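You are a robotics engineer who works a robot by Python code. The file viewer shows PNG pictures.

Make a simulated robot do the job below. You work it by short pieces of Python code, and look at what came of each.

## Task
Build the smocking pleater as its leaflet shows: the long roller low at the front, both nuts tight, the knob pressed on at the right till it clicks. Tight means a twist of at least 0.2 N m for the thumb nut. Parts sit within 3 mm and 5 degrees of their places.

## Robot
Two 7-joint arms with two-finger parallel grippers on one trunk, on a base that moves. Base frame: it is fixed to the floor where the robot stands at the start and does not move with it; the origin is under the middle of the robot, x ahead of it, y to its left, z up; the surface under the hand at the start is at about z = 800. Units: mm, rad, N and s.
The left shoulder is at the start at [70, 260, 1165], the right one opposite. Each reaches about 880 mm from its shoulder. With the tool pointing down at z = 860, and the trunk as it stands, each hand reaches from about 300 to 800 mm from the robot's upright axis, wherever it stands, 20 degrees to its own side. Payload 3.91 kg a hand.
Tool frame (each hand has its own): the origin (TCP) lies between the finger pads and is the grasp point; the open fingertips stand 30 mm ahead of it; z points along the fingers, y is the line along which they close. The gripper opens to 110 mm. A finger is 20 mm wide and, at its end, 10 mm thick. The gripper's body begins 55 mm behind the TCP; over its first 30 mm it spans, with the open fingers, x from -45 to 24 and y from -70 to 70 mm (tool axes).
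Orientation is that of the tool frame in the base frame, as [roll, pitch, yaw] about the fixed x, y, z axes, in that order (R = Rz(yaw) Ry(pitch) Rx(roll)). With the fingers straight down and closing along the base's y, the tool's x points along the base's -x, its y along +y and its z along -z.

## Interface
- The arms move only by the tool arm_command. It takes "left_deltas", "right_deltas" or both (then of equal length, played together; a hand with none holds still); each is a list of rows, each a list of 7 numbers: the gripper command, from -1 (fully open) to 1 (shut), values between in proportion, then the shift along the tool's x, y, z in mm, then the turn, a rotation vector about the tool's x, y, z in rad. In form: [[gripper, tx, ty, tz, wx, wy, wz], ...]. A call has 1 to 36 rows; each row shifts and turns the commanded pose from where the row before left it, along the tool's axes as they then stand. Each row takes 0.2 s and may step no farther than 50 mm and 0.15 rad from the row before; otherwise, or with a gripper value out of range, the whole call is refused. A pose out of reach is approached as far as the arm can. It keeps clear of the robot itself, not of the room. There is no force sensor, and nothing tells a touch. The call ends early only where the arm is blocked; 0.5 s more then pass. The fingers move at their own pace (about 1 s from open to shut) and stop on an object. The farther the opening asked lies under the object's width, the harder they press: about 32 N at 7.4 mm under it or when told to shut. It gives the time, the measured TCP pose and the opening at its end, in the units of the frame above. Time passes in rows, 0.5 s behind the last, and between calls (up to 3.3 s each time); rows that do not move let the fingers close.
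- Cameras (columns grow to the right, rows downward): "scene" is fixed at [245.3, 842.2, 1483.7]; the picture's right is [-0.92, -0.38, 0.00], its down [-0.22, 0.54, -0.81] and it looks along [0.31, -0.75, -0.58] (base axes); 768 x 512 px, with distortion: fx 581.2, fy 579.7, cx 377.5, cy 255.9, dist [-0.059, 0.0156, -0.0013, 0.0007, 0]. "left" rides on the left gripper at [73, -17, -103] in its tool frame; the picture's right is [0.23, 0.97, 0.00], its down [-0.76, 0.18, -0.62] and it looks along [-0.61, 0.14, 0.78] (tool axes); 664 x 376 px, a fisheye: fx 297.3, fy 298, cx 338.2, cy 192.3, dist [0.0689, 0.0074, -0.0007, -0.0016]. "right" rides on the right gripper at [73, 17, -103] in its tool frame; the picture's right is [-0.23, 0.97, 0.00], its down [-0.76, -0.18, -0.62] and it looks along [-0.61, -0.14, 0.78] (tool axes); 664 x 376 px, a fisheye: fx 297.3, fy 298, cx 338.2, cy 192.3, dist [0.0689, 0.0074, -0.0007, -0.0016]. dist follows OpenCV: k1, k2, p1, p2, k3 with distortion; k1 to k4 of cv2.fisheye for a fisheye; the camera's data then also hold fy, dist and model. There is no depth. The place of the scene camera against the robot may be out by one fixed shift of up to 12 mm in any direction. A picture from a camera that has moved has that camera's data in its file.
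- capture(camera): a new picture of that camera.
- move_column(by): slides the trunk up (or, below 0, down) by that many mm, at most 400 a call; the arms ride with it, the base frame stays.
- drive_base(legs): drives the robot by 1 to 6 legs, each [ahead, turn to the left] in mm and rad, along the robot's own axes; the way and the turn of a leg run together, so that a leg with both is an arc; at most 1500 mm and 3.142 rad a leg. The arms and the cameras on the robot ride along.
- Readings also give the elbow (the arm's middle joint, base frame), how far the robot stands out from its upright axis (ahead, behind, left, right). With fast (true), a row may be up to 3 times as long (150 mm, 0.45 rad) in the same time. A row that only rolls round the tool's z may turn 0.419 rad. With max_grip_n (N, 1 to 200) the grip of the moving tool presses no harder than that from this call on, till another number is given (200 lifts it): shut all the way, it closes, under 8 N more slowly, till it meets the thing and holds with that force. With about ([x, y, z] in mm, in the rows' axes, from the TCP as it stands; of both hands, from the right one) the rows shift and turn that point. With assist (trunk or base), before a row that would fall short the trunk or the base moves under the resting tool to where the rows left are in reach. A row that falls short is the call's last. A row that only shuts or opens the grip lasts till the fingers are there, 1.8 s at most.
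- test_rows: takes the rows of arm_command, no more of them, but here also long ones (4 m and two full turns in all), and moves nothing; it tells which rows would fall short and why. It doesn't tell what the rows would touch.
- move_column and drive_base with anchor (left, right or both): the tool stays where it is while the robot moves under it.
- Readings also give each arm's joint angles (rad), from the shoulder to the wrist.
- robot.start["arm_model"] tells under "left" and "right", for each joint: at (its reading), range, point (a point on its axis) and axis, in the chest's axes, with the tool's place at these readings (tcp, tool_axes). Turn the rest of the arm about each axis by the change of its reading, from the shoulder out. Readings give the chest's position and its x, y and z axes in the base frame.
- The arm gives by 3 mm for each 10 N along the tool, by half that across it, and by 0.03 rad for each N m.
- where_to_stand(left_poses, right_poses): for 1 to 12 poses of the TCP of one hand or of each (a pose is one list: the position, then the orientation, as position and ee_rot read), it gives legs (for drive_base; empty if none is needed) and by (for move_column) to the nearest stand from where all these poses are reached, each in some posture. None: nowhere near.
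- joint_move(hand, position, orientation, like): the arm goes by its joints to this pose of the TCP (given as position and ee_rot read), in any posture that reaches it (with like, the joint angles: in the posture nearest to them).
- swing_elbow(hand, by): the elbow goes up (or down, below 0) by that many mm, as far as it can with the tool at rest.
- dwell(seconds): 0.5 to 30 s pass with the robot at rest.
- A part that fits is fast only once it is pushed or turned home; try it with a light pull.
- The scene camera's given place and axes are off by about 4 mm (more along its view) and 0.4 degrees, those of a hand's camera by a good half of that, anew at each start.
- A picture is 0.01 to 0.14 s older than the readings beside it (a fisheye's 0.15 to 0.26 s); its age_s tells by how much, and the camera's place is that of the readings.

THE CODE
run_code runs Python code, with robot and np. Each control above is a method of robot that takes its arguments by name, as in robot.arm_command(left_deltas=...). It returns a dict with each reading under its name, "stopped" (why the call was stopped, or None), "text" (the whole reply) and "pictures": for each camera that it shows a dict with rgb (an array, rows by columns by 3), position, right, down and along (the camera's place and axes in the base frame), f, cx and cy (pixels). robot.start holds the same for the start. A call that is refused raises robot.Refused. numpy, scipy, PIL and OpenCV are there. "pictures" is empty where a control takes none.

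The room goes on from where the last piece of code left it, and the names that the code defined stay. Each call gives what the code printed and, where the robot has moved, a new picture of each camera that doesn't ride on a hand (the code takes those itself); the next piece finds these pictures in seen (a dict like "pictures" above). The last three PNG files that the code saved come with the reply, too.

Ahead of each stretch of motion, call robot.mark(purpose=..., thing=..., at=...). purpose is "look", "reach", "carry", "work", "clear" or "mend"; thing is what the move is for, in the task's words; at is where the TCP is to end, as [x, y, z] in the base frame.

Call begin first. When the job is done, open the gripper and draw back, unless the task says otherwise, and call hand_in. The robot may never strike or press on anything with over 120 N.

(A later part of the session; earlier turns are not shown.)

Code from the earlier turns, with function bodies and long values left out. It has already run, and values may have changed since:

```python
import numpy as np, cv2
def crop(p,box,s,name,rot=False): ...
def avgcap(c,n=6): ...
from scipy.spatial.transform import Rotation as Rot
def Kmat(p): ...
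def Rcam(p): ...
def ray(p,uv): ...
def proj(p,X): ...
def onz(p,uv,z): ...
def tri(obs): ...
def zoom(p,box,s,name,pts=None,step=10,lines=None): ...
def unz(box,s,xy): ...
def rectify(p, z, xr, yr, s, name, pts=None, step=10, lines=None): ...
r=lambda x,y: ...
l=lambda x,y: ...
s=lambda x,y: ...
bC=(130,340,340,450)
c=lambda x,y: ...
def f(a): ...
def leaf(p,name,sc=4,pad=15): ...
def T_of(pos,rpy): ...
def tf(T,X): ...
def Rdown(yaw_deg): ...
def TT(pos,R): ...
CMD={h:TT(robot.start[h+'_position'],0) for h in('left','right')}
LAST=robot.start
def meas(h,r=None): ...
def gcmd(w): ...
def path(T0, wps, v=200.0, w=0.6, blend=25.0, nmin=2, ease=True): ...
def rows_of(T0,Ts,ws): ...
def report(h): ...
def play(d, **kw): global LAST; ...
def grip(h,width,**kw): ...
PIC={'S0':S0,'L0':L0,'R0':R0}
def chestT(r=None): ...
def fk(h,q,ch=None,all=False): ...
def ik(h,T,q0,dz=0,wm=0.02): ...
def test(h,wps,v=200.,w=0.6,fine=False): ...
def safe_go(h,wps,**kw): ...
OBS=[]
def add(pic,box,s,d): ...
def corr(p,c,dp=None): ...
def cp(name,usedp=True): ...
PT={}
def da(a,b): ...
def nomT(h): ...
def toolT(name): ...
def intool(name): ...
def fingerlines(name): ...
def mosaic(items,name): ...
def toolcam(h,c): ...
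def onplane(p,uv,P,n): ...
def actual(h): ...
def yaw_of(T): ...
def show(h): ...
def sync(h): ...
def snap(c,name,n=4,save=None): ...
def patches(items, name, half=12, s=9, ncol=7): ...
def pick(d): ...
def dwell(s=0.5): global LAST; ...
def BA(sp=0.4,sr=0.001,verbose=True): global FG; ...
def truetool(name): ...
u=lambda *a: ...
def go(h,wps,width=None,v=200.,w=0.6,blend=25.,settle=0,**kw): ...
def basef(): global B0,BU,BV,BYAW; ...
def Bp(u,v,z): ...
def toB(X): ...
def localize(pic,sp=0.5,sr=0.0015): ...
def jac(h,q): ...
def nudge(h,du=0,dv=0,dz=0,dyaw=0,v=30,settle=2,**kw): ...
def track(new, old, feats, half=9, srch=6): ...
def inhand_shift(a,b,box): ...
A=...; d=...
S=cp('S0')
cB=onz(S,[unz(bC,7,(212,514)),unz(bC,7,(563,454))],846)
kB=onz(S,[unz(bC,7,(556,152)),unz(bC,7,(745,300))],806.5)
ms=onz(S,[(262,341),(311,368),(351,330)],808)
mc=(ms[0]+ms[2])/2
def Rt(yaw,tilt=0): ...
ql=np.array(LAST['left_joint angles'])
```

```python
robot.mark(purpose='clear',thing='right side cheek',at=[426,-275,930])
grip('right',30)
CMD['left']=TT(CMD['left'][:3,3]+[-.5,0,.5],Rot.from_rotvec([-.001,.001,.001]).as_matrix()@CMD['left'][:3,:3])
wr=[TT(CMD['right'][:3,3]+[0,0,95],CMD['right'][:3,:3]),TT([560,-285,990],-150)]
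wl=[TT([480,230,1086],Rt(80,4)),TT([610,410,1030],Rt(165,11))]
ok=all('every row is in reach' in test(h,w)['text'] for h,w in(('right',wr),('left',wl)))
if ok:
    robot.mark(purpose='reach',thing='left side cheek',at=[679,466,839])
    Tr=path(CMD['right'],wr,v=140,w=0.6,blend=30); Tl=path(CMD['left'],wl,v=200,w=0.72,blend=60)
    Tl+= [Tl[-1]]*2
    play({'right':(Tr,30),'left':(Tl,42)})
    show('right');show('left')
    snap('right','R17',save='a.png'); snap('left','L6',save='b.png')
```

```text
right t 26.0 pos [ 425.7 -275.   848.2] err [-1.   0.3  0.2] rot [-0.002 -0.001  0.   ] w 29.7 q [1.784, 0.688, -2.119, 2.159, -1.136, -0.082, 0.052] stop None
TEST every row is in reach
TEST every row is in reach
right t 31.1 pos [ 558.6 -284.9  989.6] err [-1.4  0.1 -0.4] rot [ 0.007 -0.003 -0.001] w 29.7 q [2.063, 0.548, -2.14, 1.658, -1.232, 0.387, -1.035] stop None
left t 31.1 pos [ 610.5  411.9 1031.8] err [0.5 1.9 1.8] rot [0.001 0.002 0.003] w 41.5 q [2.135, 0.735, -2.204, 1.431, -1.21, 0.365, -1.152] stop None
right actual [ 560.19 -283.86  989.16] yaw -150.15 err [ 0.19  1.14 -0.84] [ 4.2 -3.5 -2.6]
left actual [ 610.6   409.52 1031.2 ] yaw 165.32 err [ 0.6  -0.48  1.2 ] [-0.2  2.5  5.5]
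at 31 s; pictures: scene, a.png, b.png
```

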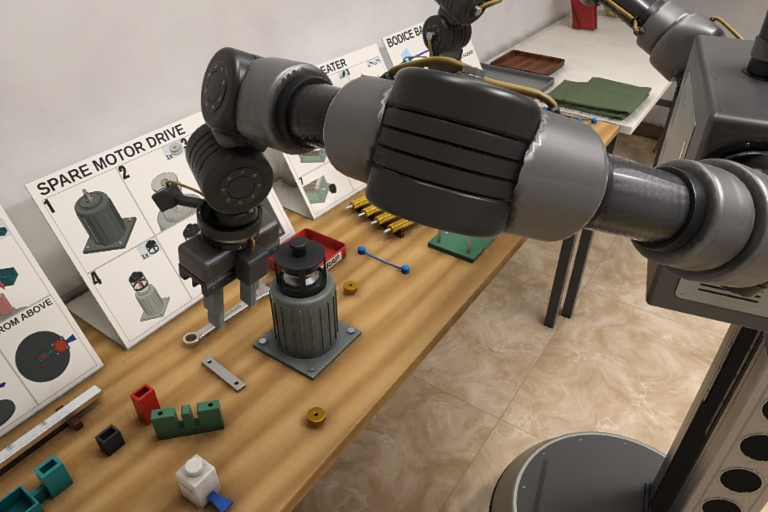

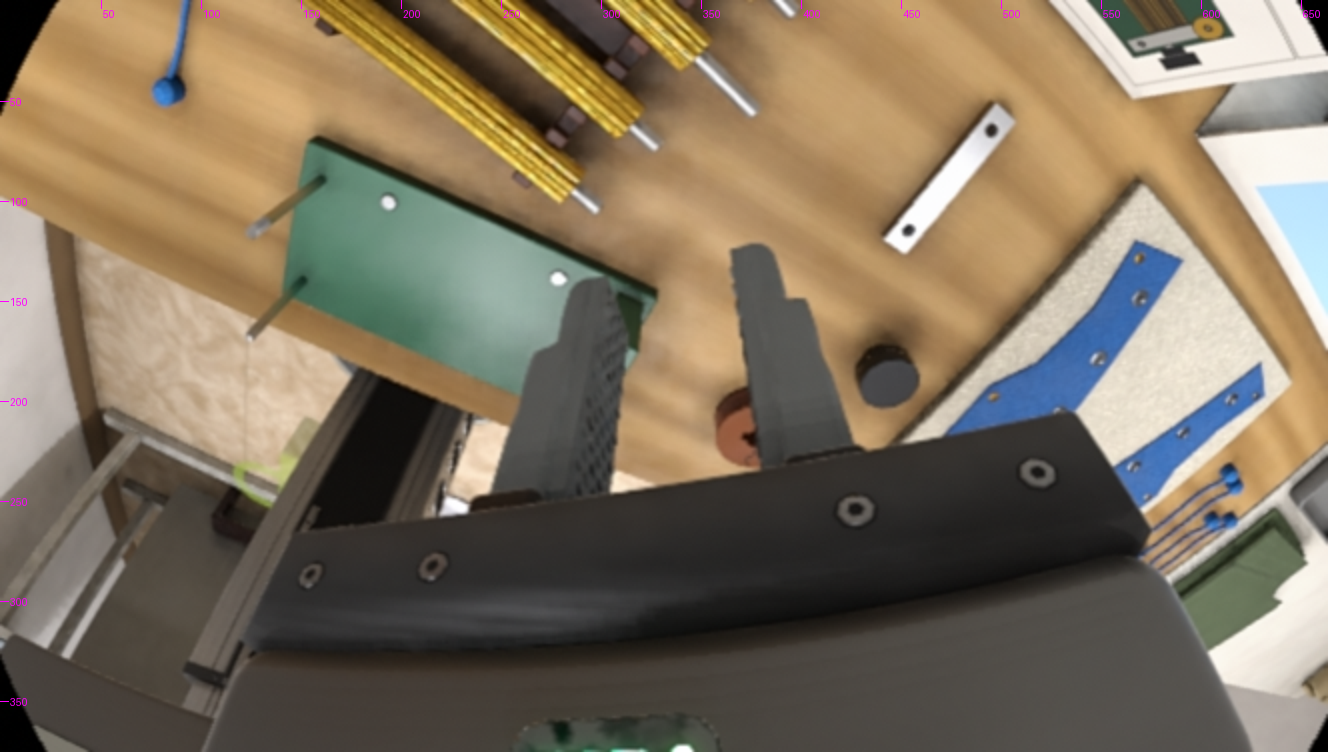

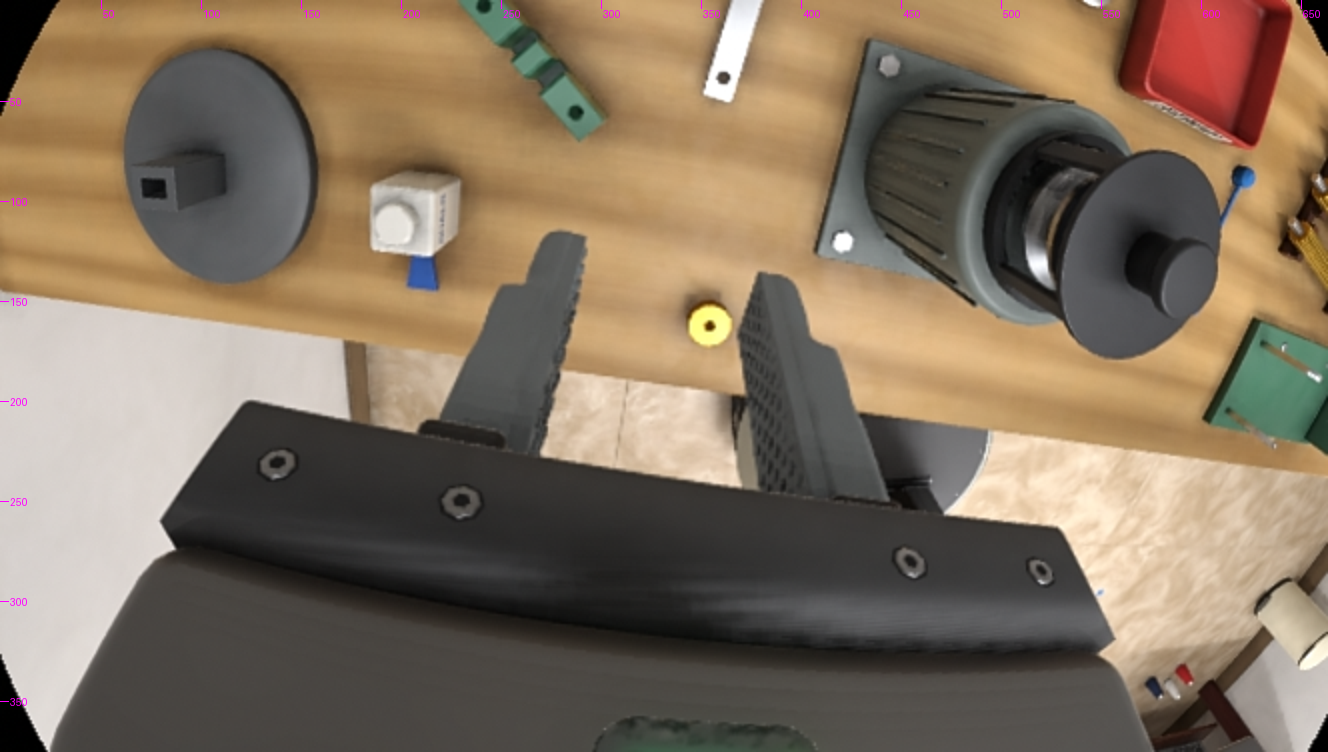

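```python
PT.update(cBB=cB[0],cBF=cB[1],kBB=kB[0],kBF=kB[1],n1=np.array([523,381.5,812.9]),n2=np.array([601.5,92.6,811.5]),m1=ms[0],m2=ms[1],m3=ms[2])
add('S0',bC,7,dict(cBB=(212,514),cBF=(563,454),kBB=(556,152),kBF=(745,300),n1=(1302,521)))
print(onz(cp('L6'),[unz((0,0),2,(485,6)),unz((0,0),2,(576,113))],846),onz(cp('L6'),unz((0,0),2,(393,222)),860))
safe_go('left',[TT([660,452.5,925],Rt(216,15))],v=170,w=0.7,settle=2)
show('left'); snap('left','L7',save='b.png')
it=[('L6',k) for k in('cBB','cBF','kBF','n1','m1','m2','bBL','bFL','pFL','pBL')]+[('L7',k) for k in('cBB','cBF','kBF','kBB','n1','m1','m2')]+[('S0',k) for k in('m1','m2','m3','n2')]+[('L0',k) for k in('n1','n2','m2','m3')]+[('R17',k) for k in('sR','sL','pBL','pFL','bBL','bFL','bBR','kAF','kAB','r1R','r2R','r3R','r4R')]+[('R1','n2'),('R3','n2')]
patches(it,'a.png')
```

```text
[[709.146 484.582 846.   ]
 [654.296 445.111 846.   ]] [611.616 540.056 860.   ]
TEST every row is in reach
left t 33.4 pos [659.7 454.8 923.9] err [-0.3  2.3 -1.1] rot [-0.002 -0.002 -0.002] w 41.5 q [1.847, 0.646, -2.161, 1.169, -1.155, 0.124, -0.401] stop None
left actual [659.62 453.27 924.92] yaw -144.09 err [-0.38  0.77 -0.08] [ 0.6  1.2 -1.3]
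at 33 s; pictures: scene, b.png, a.png
```

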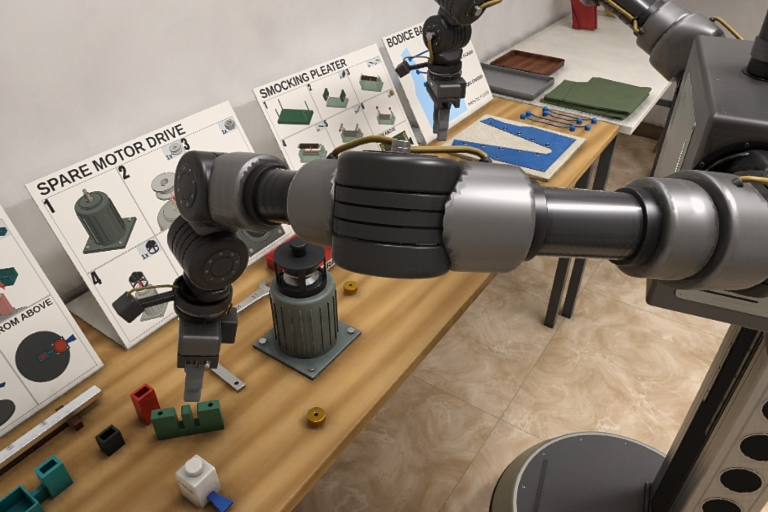

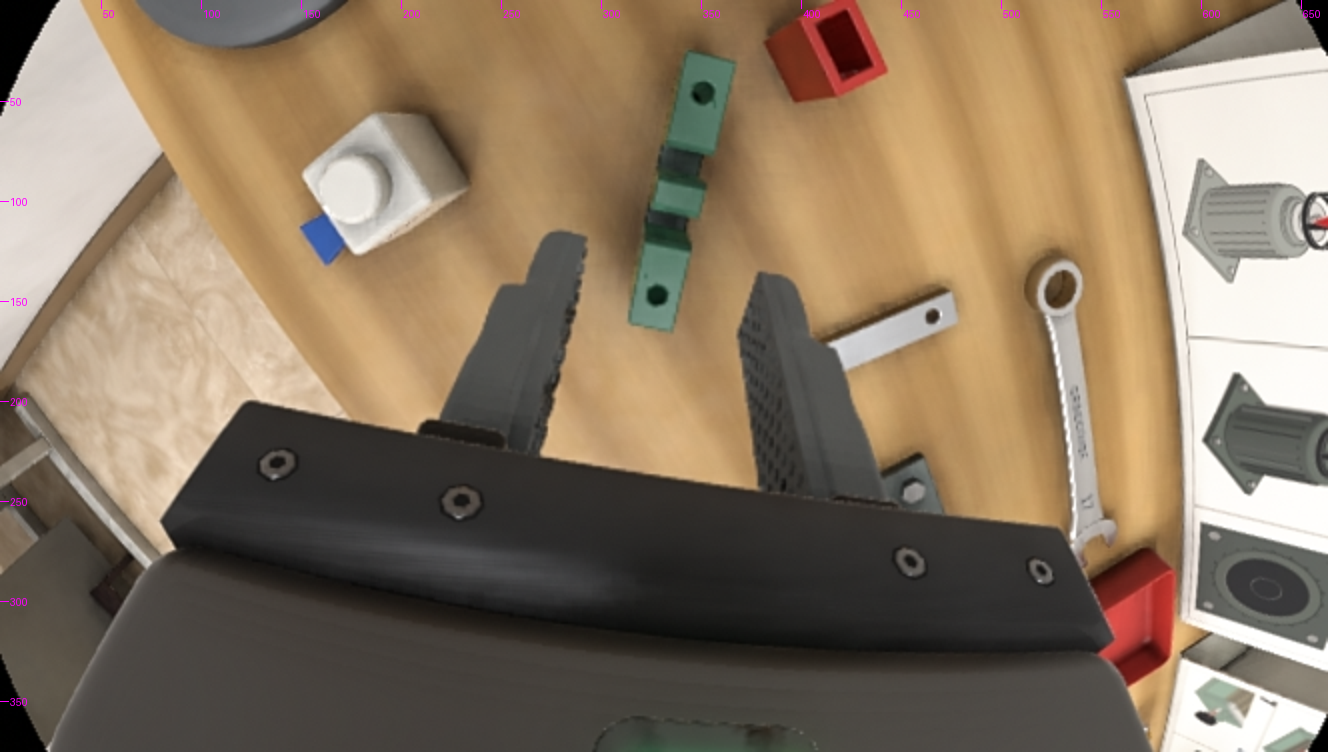

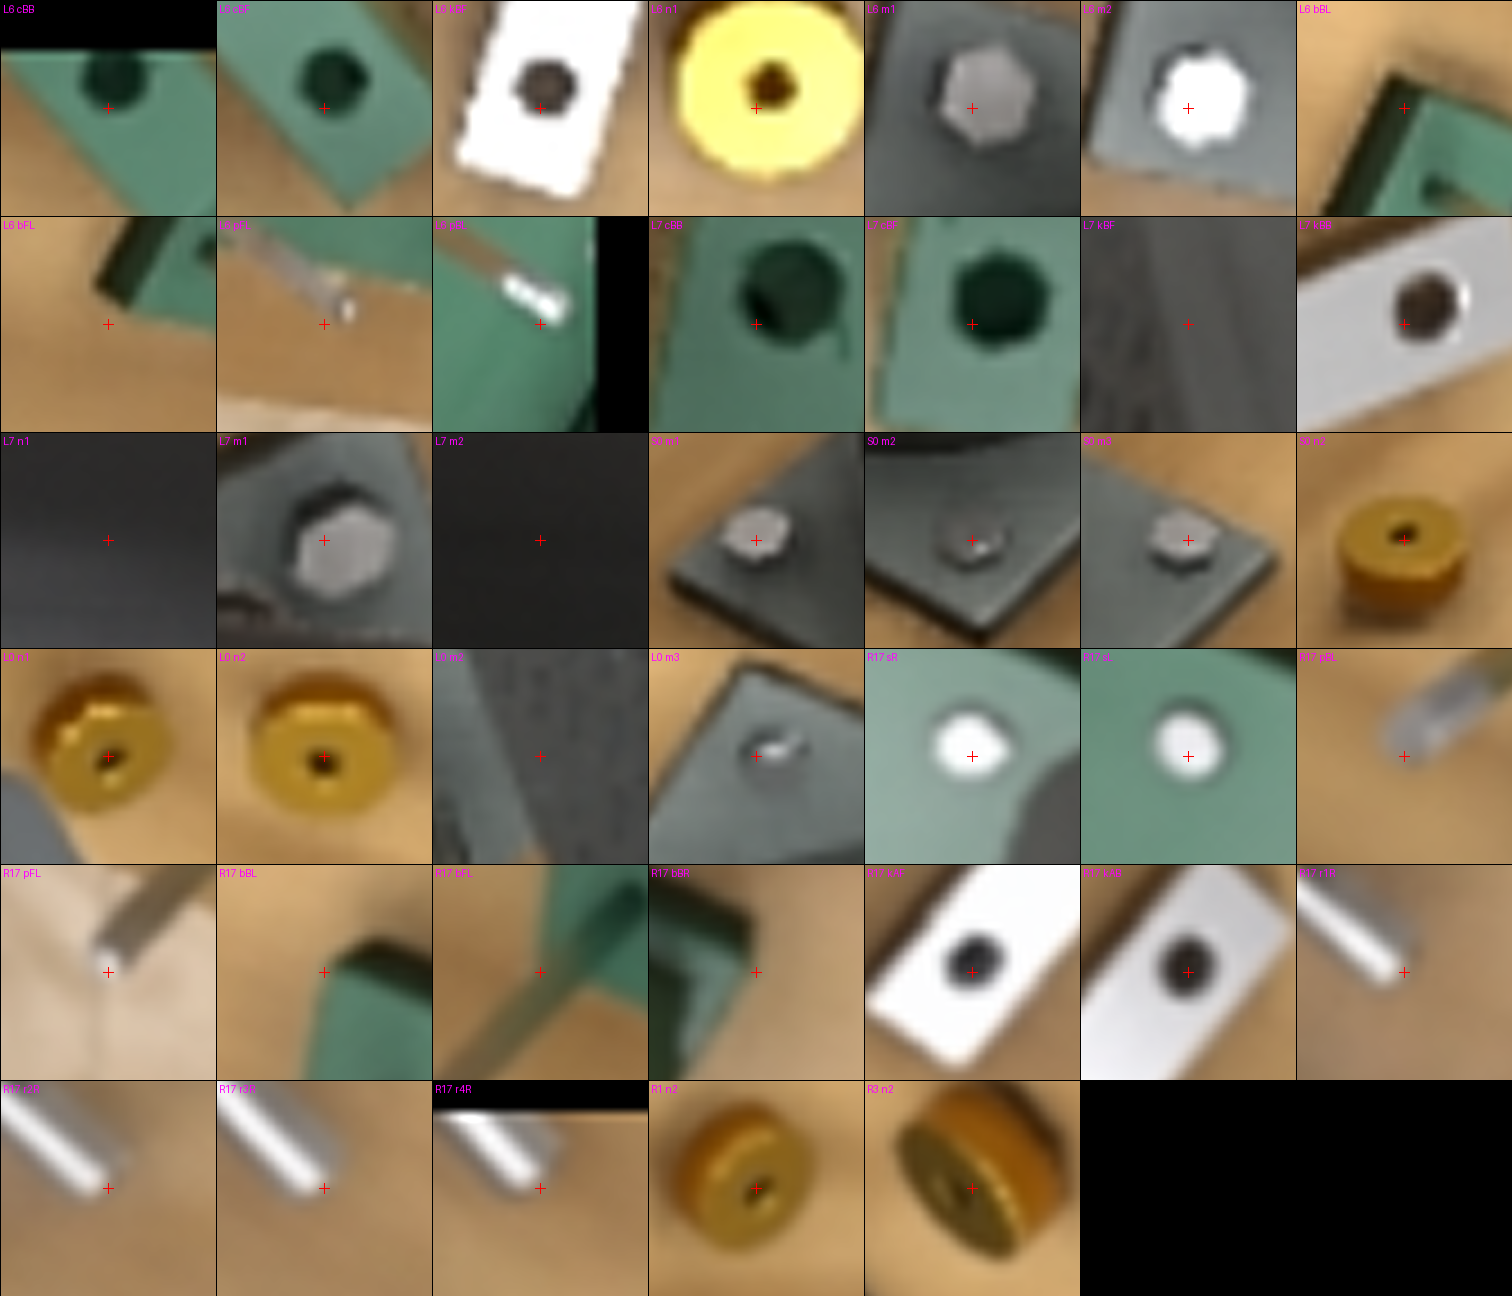

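```python
pick({('L6','cBB'):(114,79),('L6','cBF'):(333,82),('L6','kBF'):(547,88),('L6','n1'):(770,85),('L6','m1'):(988,96),('L6','m2'):(1203,99),('L6','bBL'):(1426,92),('L6','bFL'):(126,309),('L6','pFL'):(345,304),('L6','pBL'):(560,309),
('L7','cBB'):(791,293),('L7','cBF'):(1000,299),('L7','kBB'):(1431,305),('L7','m1'):(345,549),
('S0','m1'):(757,533),('S0','m2'):(971,532),('S0','m3'):(1184,535),('S0','n2'):(1403,535),
('L0','n1'):(110,762),('L0','n2'):(323,765),('L0','m3'):(773,758),
('R17','sR'):(970,746),('R17','sL'):(1188,745),('R17','pBL'):(1403,745),('R17','pFL'):(107,962),('R17','bBL'):(331,962),('R17','bBR'):(752,962),('R17','kAF'):(973,961),('R17','kAB'):(1188,967),
('R17','r1R'):(1404,966),('R17','r2R'):(112,1177),('R17','r3R'):(327,1176),('R17','r4R'):(545,1170),('R1','n2'):(758,1192),('R3','n2'):(955,1192)})
BA(verbose=2); basef(); print(B0,BYAW)
for a,b in(('pFR','pBR'),('pFR','pFL'),('cBF','cBB'),('kBF','kBB'),('kAF','kAB')): da(a,b)
```

```text
cost 82.32125729969334 n 318 finger [ 9.595  0.331 29.242] 0.6900551290658257
left [2.607 0.143 2.671] [-4.785  0.527  4.216] sd [0.257 0.508 0.754] [1.838 1.177 1.148]
right [ 0.55  -0.875 -0.599] [-0.499 -1.975  0.389] sd [0.226 0.46  0.759] [1.27  1.083 1.063]
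scene [ 3.75   6.98  -0.192] [0.866 3.379 2.533] sd [2.538 2.236 1.658] [1.955 2.23  2.025]
L0 rms 0.21 [] (array([ 0.33,  0.03, -0.18]), array([ 0.5, -0. ,  1. ]))
L6 rms 0.14 [] (array([-0.06,  0.44, -0.04]), array([ 1. ,  0.1, -1.8]))
L7 rms 0.05 [] (array([-0.28, -0.12, -0.01]), array([-0.1,  0.3, -0.1]))
R0 rms 0.36 [('pBL', array([0.6, 1.2])), ('r4R', array([ 1.3, -0.2]))] (array([0.24, 0.04, 0.21]), array([ 0.1, -0.6, -0.2]))
R1 rms 0.29 [] (array([-1.22,  0.43,  1.54]), array([-0. , -2.3,  1.9]))
R10 rms 0.2 [] (array([-0.41,  0.49, -0.22]), array([ 0.4,  0.1, -0.5]))
R11 rms 0.09 [] (array([ 0.53, -0.28, -0.28]), array([-0.8, -0.6, -0.4]))
R12 rms 0.28 [] (array([ 0.52, -0.41,  0.33]), array([-0.3, -0.4,  0. ]))
R17 rms 0.25 [] (array([-0.69, -0.14,  0.24]), array([-0. ,  1.2,  0.3]))
R2 rms 0.3 [] (array([-0.33,  0.27,  0.84]), array([0.9, 1. , 1.1]))
R3 rms 0.22 [] (array([-0.83, -0.76,  0.65]), array([-1.3,  0.5,  2.1]))
R5 rms 0.22 [] (array([-0.33, -0.  , -0.08]), array([-0.1,  0.2,  0.1]))
R7 rms 0.3 [] (array([ 0.4 ,  0.06, -0.19]), array([-0.1, -0.4, -0. ]))
R9 rms 0.1 [] (array([ 0.04, -0.27, -0.32]), array([ 1.5, -1.4, -1.7]))
S0 rms 0.26 [] 
bBL [515.8 -97.1 810.8] [0.3 0.4 0.8]
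bBR [ 471.8 -298.7  810.8] [0.3 0.3 0.9]
bFL [416.2 -75.8 811.4] [0.4 0.4 0.9]
bFR [ 372.5 -276.5  810.9] [0.4 0.4 0.9]
cAB [ 577.5 -352.7  846.5] [0.4 0.3 0.9]
cAF [ 510.2 -344.5  846.5] [0.4 0.3 0.9]
cBB [708.7 485.6 846.5] [0.5 0.4 1.4]
cBF [653.9 446.2 846.4] [0.4 0.4 1.3]
kAB [ 617.2 -430.6  807.7] [0.5 0.7 1.2]
kAF [ 551.4 -414.1  807.3] [0.4 0.4 1. ]
kBB [732.5 349.1 807.4] [0.8 1.2 2.2]
kBF [667.4 370.6 808.1] [0.5 0.6 1.6]
knob [ 466.3 -442.7  824.7] [0.6 0.5 1. ]
m1 [675.9 279.2 812.7] [0.5 0.8 1.5]
m2 [574.6 301.4 811.9] [0.5 0.7 1.4]
m3 [552.5 199.5 811. ] [0.8 0.6 1.3]
n1 [525.6 381.5 814. ] [0.5 0.5 1.1]
n2 [603.2  92.3 813.5] [0.6 0.5 1. ]
pBL [ 496.2 -107.1  879.1] [0.3 0.3 0.8]
pBR [ 457.7 -281.7  879.2] [0.3 0.2 0.8]
pFL [430.  -92.5 871.8] [0.3 0.3 0.8]
pFR [ 391.5 -267.2  871.9] [0.3 0.3 0.8]
pul [ 399.4 -384.8  820.3] [0.4 0.4 0.9]
r1L [605.1 -83.2 823.8] [1.7 1.2 2.1]
r1R [ 519.  -256.6  821.6] [0.4 0.4 1. ]
r2L [ 642.3 -101.7  824.4] [1.9 1.2 2.2]
r2R [ 556.4 -275.7  821.7] [0.4 0.4 1. ]
r3L [ 680.7 -120.5  823.2] [2.  1.3 2.2]
r3R [ 584.9 -312.5  822.4] [0.5 0.4 1.1]
r4L [ 717.8 -139.   823.6] [2.4 2.1 2.7]
r4R [ 631.  -313.8  822.7] [0.5 0.5 1.2]
sL [ 491.4 -146.4  812.4] [0.3 0.3 0.8]
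sR [ 470.2 -243.7  812.4] [0.3 0.2 0.8]
[ 443.839 -187.115    0.   ] -12.440487210844212
pFR pBR 67.76 -12.4 7.3
pFR pFL 178.81 77.56 -0.0
cBF cBB 67.54 35.73 0.1
kBF kBB 68.5 -18.25 -0.8
kAF kAB 67.88 -14.01 0.4
at 33 s; pictures: none, as the robot has not moved
```

```python
cc=(PT['cBB']+PT['cBF'])/2; ub=np.array([np.cos(np.radians(35.73)),np.sin(np.radians(35.73)),0])
g=cc-2*ub; g[2]=840
Rg=Rt(215.73,15)
safe_go('left',[TT(g-55*Rg[:,2],Rg),TT(g,Rg)],v=110,blend=10,settle=1)
show('left'); snap('left','L8',save='a.png')
uv=proj(cp('L8'),PT['cBB'])[0]; px=PIC['L8']['rgb'][int(uv[1]+.5),int(uv[0]+.5)]; px2=PIC['L8']['rgb'][int(uv[1]+18),int(uv[0]-3)]; print(uv,px,px2)
if px.astype(int).sum()<200 and px2[1]>px2[0]:
    grip('left',0); show('left'); snap('left','L9',save='b.png')
```

```text
TEST every row is in reach
left t 35.3 pos [681.5 467.5 839.4] err [ 1.9  2.7 -0.6] rot [-0.    -0.001  0.001] w 41.5 q [1.653, 0.578, -2.176, 0.946, -1.009, 0.143, -0.482] stop None
left actual [678.56 466.32 839.24] yaw -144.18 err [-1.08  1.56 -0.76] [ 1.4 -0.6  1.8]
[358.505  95.174] [19 37 27] [62 83 71]
left t 36.1 pos [679.7 466.3 839.8] err [ 0.1  1.5 -0.2] rot [0.001 0.001 0.003] w 16.0 q [1.655, 0.578, -2.176, 0.951, -1.011, 0.143, -0.48] stop None
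left actual [679.97 465.03 839.66] yaw -144.13 err [ 0.33  0.28 -0.34] [1.8 0.6 2.9]
at 36 s; pictures: scene, a.png, b.png
```

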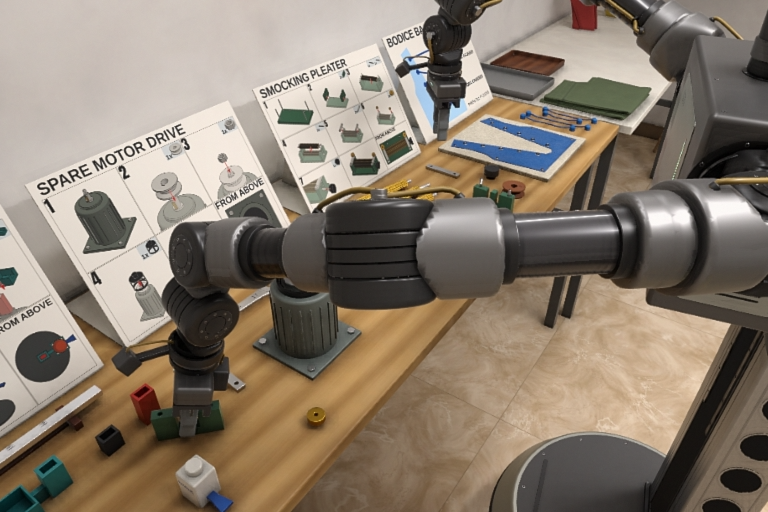

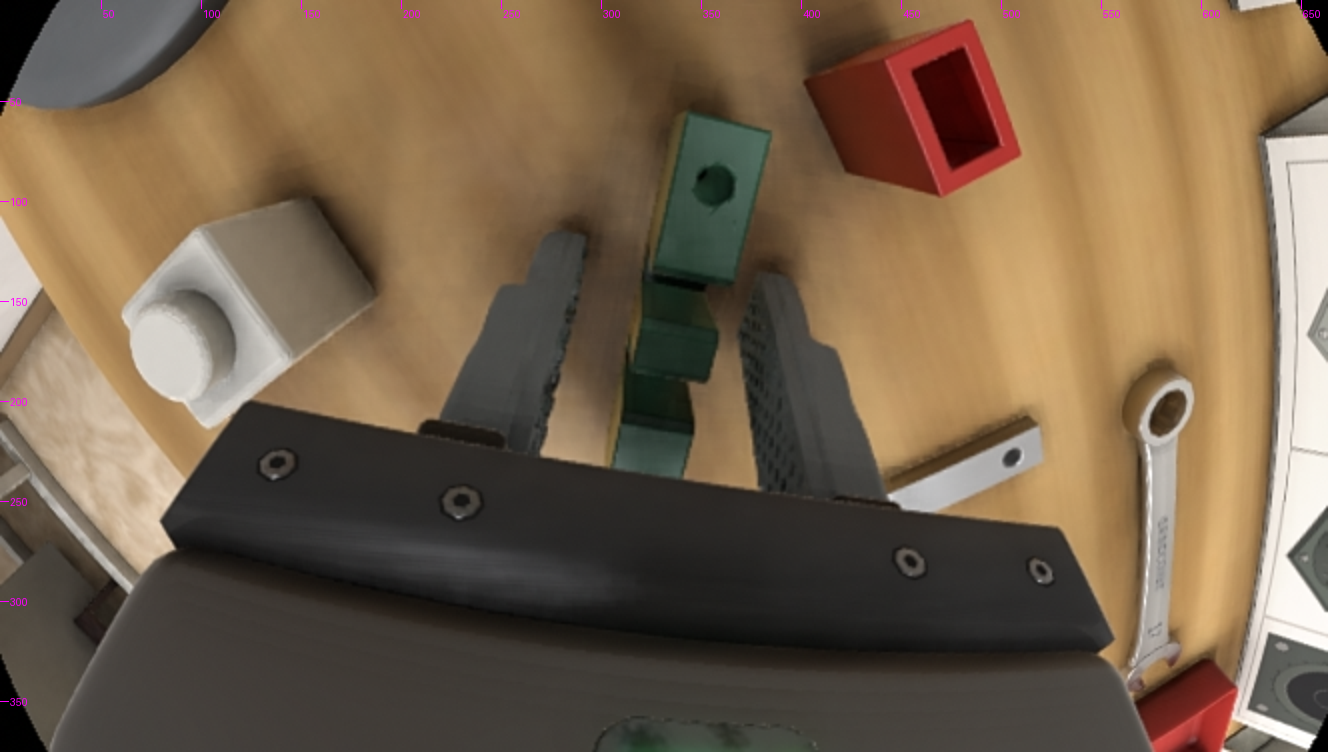

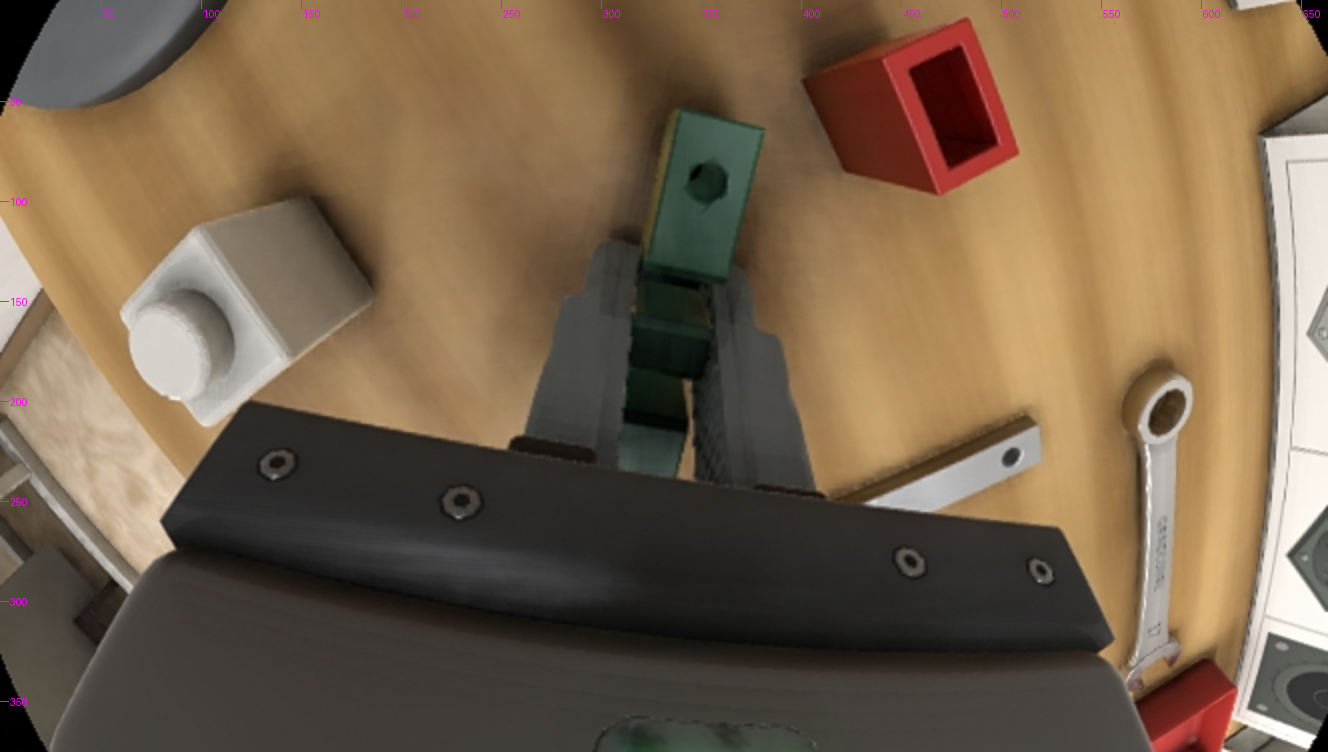

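```python
robot.mark(purpose='carry',thing='left side cheek',at=list(Bp(-2,89.4,850)))
Rp=Rt(180+BYAW,15)
safe_go('left',[TT([679.6,464.8,925],Rg),TT([555,385,1050],Rt(202,15)),TT([485,190,1055],Rt(185,15)),TT(Bp(-2,140,945),Rp)],v=210,blend=60,settle=2)
show('left'); snap('left','L10',save='b.png')
patches([('L10',k) for k in('sR','sL','pBL','pFL','pBR','pFR','bBL','bFL','bBR','bFR','n2','m3','pul','r1L')],'a.png')
mosaic([(PIC['L9'],(290,40,400,250),6),(PIC['L10'],(290,40,400,250),6)],'c.png')
```

```text
TEST every row is in reach
left t 40.6 pos [473.9 -49.6 942. ] err [ 1.9  0.4 -3. ] rot [0.003 0.007 0.003] w 16.0 q [1.974, -0.145, -1.953, 1.787, -1.094, 0.045, 0.141] stop None
left actual [471.41 -50.38 941.34] yaw 167.73 err [-0.64 -0.41 -3.66] [3.8 5.4 3.7]
at 41 s; pictures: scene, b.png, a.png, c.png
```

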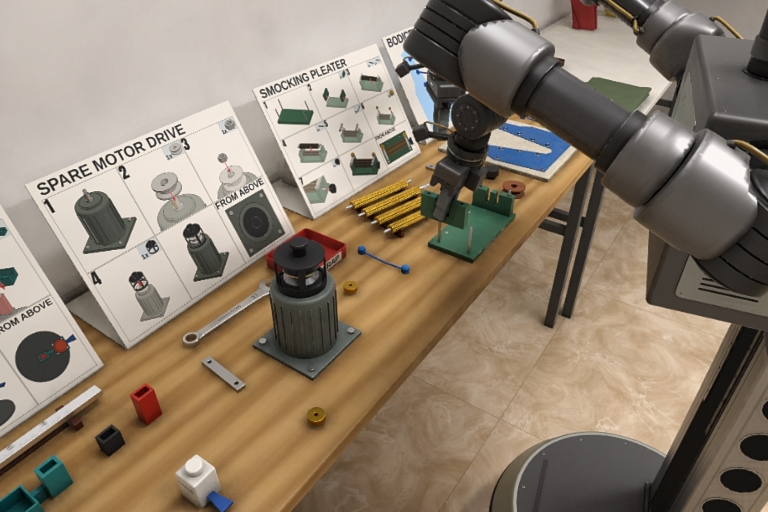

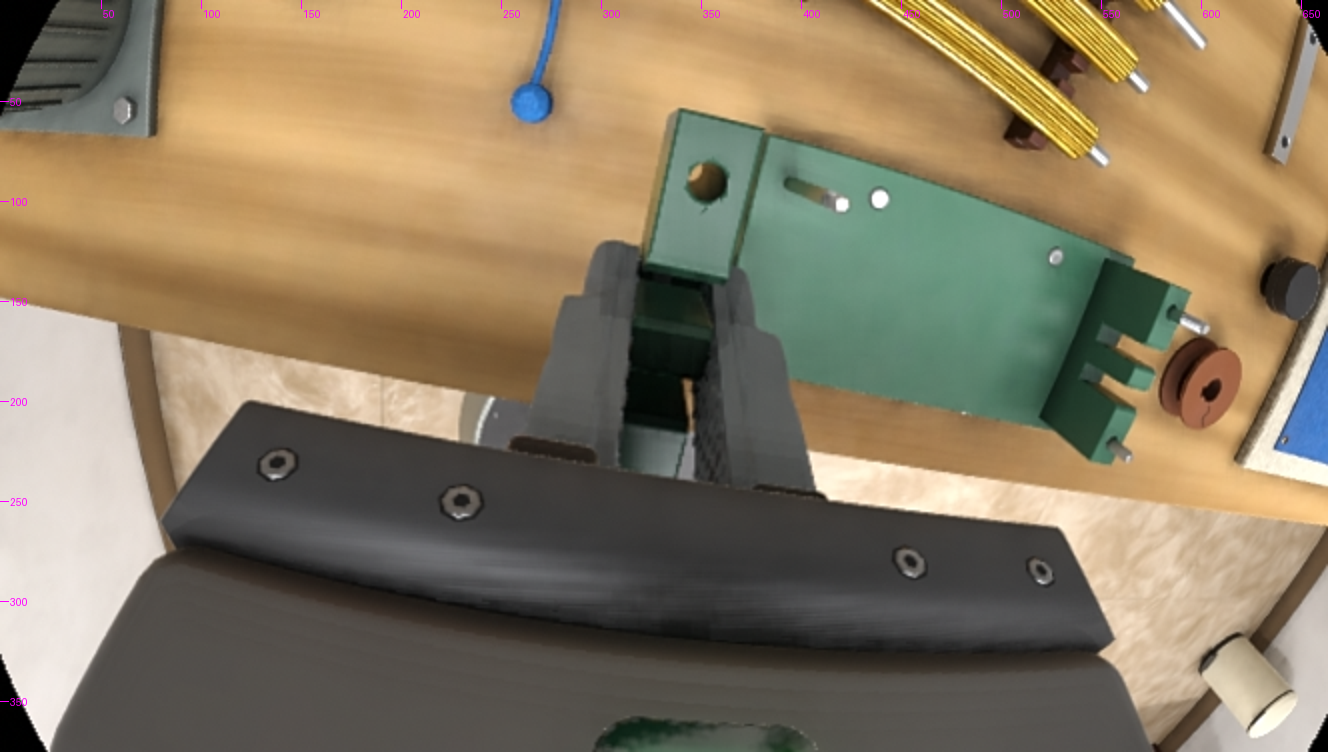

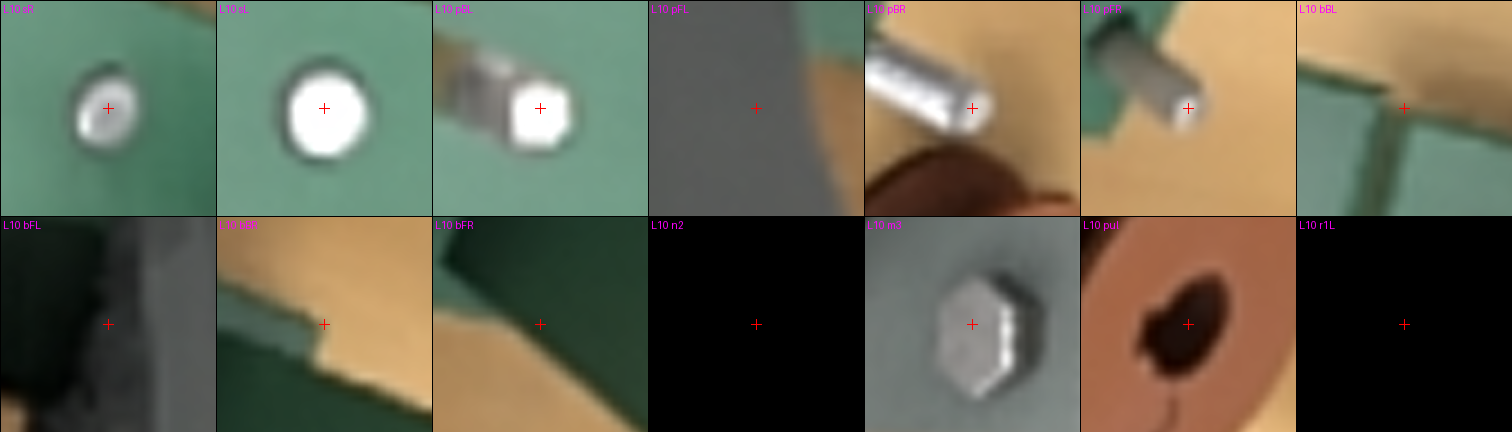

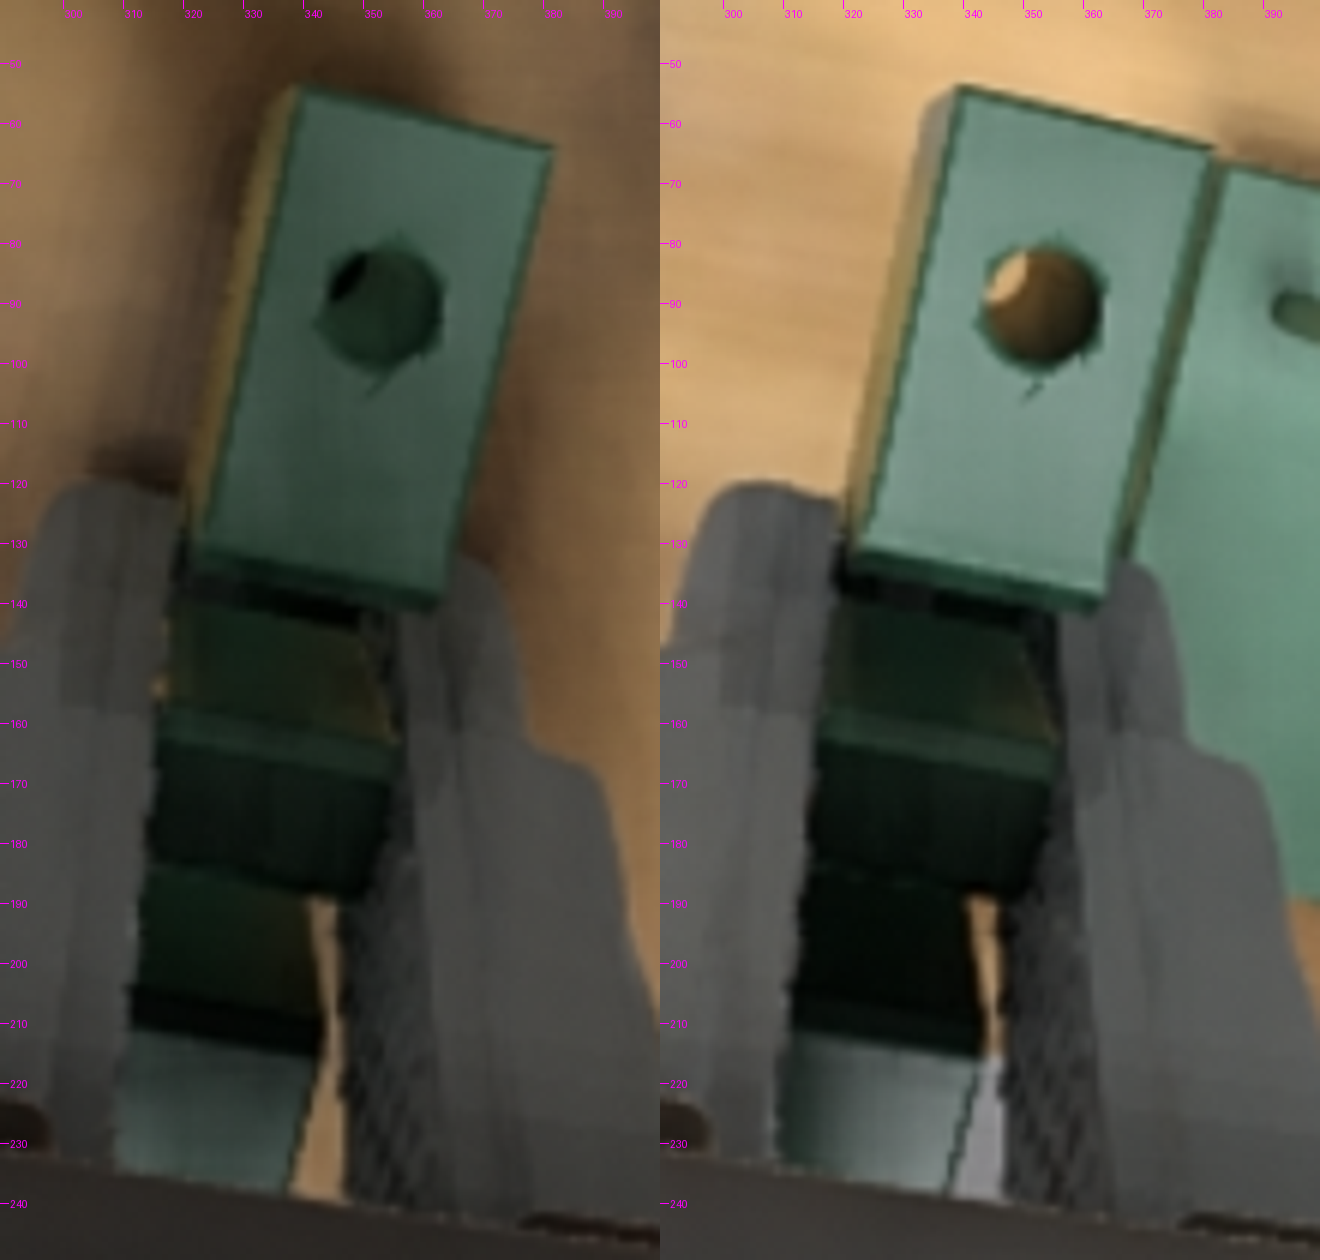

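```python
pick({('L10','sR'):(107,112),('L10','sL'):(327,115),('L10','pBL'):(541,115),('L10','pBR'):(972,111),('L10','pFR'):(1187,110),('L10','m3'):(975,335),('L10','pul'):(1190,325),('L10','bBR'):(322,325)})
OBS.append(('L9','kBB',unz((0,0),2,(1013,457))))
BA(verbose=1); basef(); print(B0,BYAW)
T9=truetool('L9'); q=cp('L9'); u=lambda *a:[unz((290,40),6,x) for x in a]
hw=onz(q,u((386,310)),846.5); cw=onz(q,u((297,84),(556,146),(190,545),(443,598),(127,1022),(321,1058)),846.5)
yw=np.radians(yaw_of(T9)-180); ub=np.array([np.cos(yw),np.sin(yw),0]); vb=np.cross([0,0,1.],ub)
print('hole',hw,hw-T9[:3,3]); print(((cw-hw)@ub).round(2),((cw-hw)@vb).round(2))
inv=np.linalg.inv
hbL=tf(inv(T9),[hw-[0,0,46.2],hw-67.8*ub-[0,0,46.2]]); print(hbL)
RinL=T9[:3,:3].T@np.array([ub,vb,[0,0,1.]]).T   # part axes in the tool frame
print(toB([PT['pBL'],PT['pFL']])); T=truetool('L10'); print(toB(tf(T,hbL)),T[:3,3]-CMD['left'][:3,3])
```

```text
cost 85.19435747954333 n 336 finger [ 9.592  0.328 29.337] 0.6731450251948559
left [2.586 0.212 2.721] [-3.849  0.436  4.813] sd [0.228 0.464 0.726] [1.545 1.008 1.024]
right [ 0.533 -0.927 -0.454] [-0.408 -1.813  0.21 ] sd [0.224 0.437 0.725] [1.236 1.056 0.969]
scene [ 3.946  6.68  -0.839] [0.457 3.256 2.366] sd [2.5   2.214 1.615] [1.924 2.201 1.846]
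L0 rms 0.21 [] (array([ 0.41,  0.03, -0.21]), array([ 0.4, -0.2,  1.5]))
L10 rms 0.11 [] (array([0.25, 0.09, 0.04]), array([ 0.1, -0.3, -0.3]))
L6 rms 0.15 [] (array([-0.03,  0.44, -0.02]), array([ 1. ,  0.1, -1.9]))
L7 rms 0.11 [] (array([-0.07, -0.09,  0.02]), array([-0.1,  0. ,  0.1]))
L9 rms 0.12 [] (array([-0.36, -0.01, -0.04]), array([ 0. ,  0.3, -0.3]))
R0 rms 0.36 [('pBL', array([0.6, 1.2])), ('r4R', array([ 1.3, -0.2]))] (array([0.21, 0.01, 0.2 ]), array([-0. , -0.5, -0.3]))
R1 rms 0.3 [] (array([-1.31,  0.4 ,  1.53]), array([-0.1, -2.2,  1.9]))
R10 rms 0.2 [] (array([-0.46,  0.47, -0.22]), array([ 0.4,  0.1, -0.5]))
R11 rms 0.1 [] (array([ 0.48, -0.3 , -0.29]), array([-0.9, -0.6, -0.4]))
R12 rms 0.28 [] (array([ 0.46, -0.44,  0.32]), array([-0.4, -0.4,  0. ]))
R17 rms 0.25 [] (array([-0.76, -0.13,  0.22]), array([-0. ,  1.3,  0.4]))
R2 rms 0.3 [] (array([-0.38,  0.28,  0.82]), array([0.9, 1.2, 1.1]))
R3 rms 0.23 [] (array([-0.88, -0.77,  0.66]), array([-1.3,  0.5,  2.1]))
R5 rms 0.23 [] (array([-0.36, -0.02, -0.07]), array([-0.1,  0.3,  0.1]))
R7 rms 0.3 [] (array([ 0.36,  0.05, -0.19]), array([-0.1, -0.4,  0. ]))
R9 rms 0.1 [] (array([-0.02, -0.29, -0.32]), array([ 1.5, -1.4, -1.7]))
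S0 rms 0.27 [] 
[ 443.723 -187.15     0.   ] -12.4311579213804
hole [709.363 486.576 846.5  ] [29.801 21.55   6.877]
[ 11.94  11.97 -16.65 -16.74 -49.94 -50.2 ] [ 8.14 -7.69  8.61 -7.68  6.42 -7.37]
[[ 25.329   0.084  47.511]
 [-40.155   0.048  29.94 ]]
[[ 33.887  89.425 878.999]
 [-33.887  89.368 871.673]]
[[ 34.38  139.832 901.819]
 [-33.418 139.649 902.235]] [-0.355 -0.298 -3.633]
at 41 s; pictures: none, as the robot has not moved
```

```python
RB=np.array([BU,BV,[0,0,1.]]).T
def place_T(Rin,pt_tool,pt_world):
    R=RB@Rin.T; return TT(np.array(pt_world)-R@pt_tool,R)
CMD['left']=TT(CMD['left'][:3,3]+[-0.3,-0.3,-3.0],Rot.from_rotvec([.002,.003,.002]).as_matrix()@CMD['left'][:3,:3])
safe_go('left',[place_T(RinL,hbL[0],Bp(33.89,89.4,884))],v=90,settle=2)
show('left'); snap('left','L11',save='b.png'); snap('right','R18')
track('L11','L10',['sR','sL','pBR','pFR','m3','pul'],half=7)
T=localize('L11'); print(toB(tf(T,hbL)))
patches([('L11',k) for k in('sR','sL','pBR','pFR','bBL','bBR','m3','pul')],'a.png')
zoom(PIC['R18'],(70,50,230,200),6,'c.png')
```

```text
TEST every row is in reach
left t 42.1 pos [460.4 -97.9 925. ] err [0.3 1.3 1.7] rot [-0.003 -0.003  0.002] w 16.0 q [1.934, -0.276, -1.95, 1.672, -1.103, 0.04, 0.164] stop None
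left actual [459.77 -98.25 925.26] yaw 167.75 err [-0.38  0.99  1.93] [-3.1 -2.9  2.5]
lost pBR 0.8092513084411621
L11 dp [ 0.86  0.66 -0.4 ] [ 0.7 -1.3  1.6] rms 0.16
[[ 34.358  91.251 885.637]
 [-33.441  90.974 885.323]]
at 42 s; pictures: scene, b.png, a.png, c.png
```

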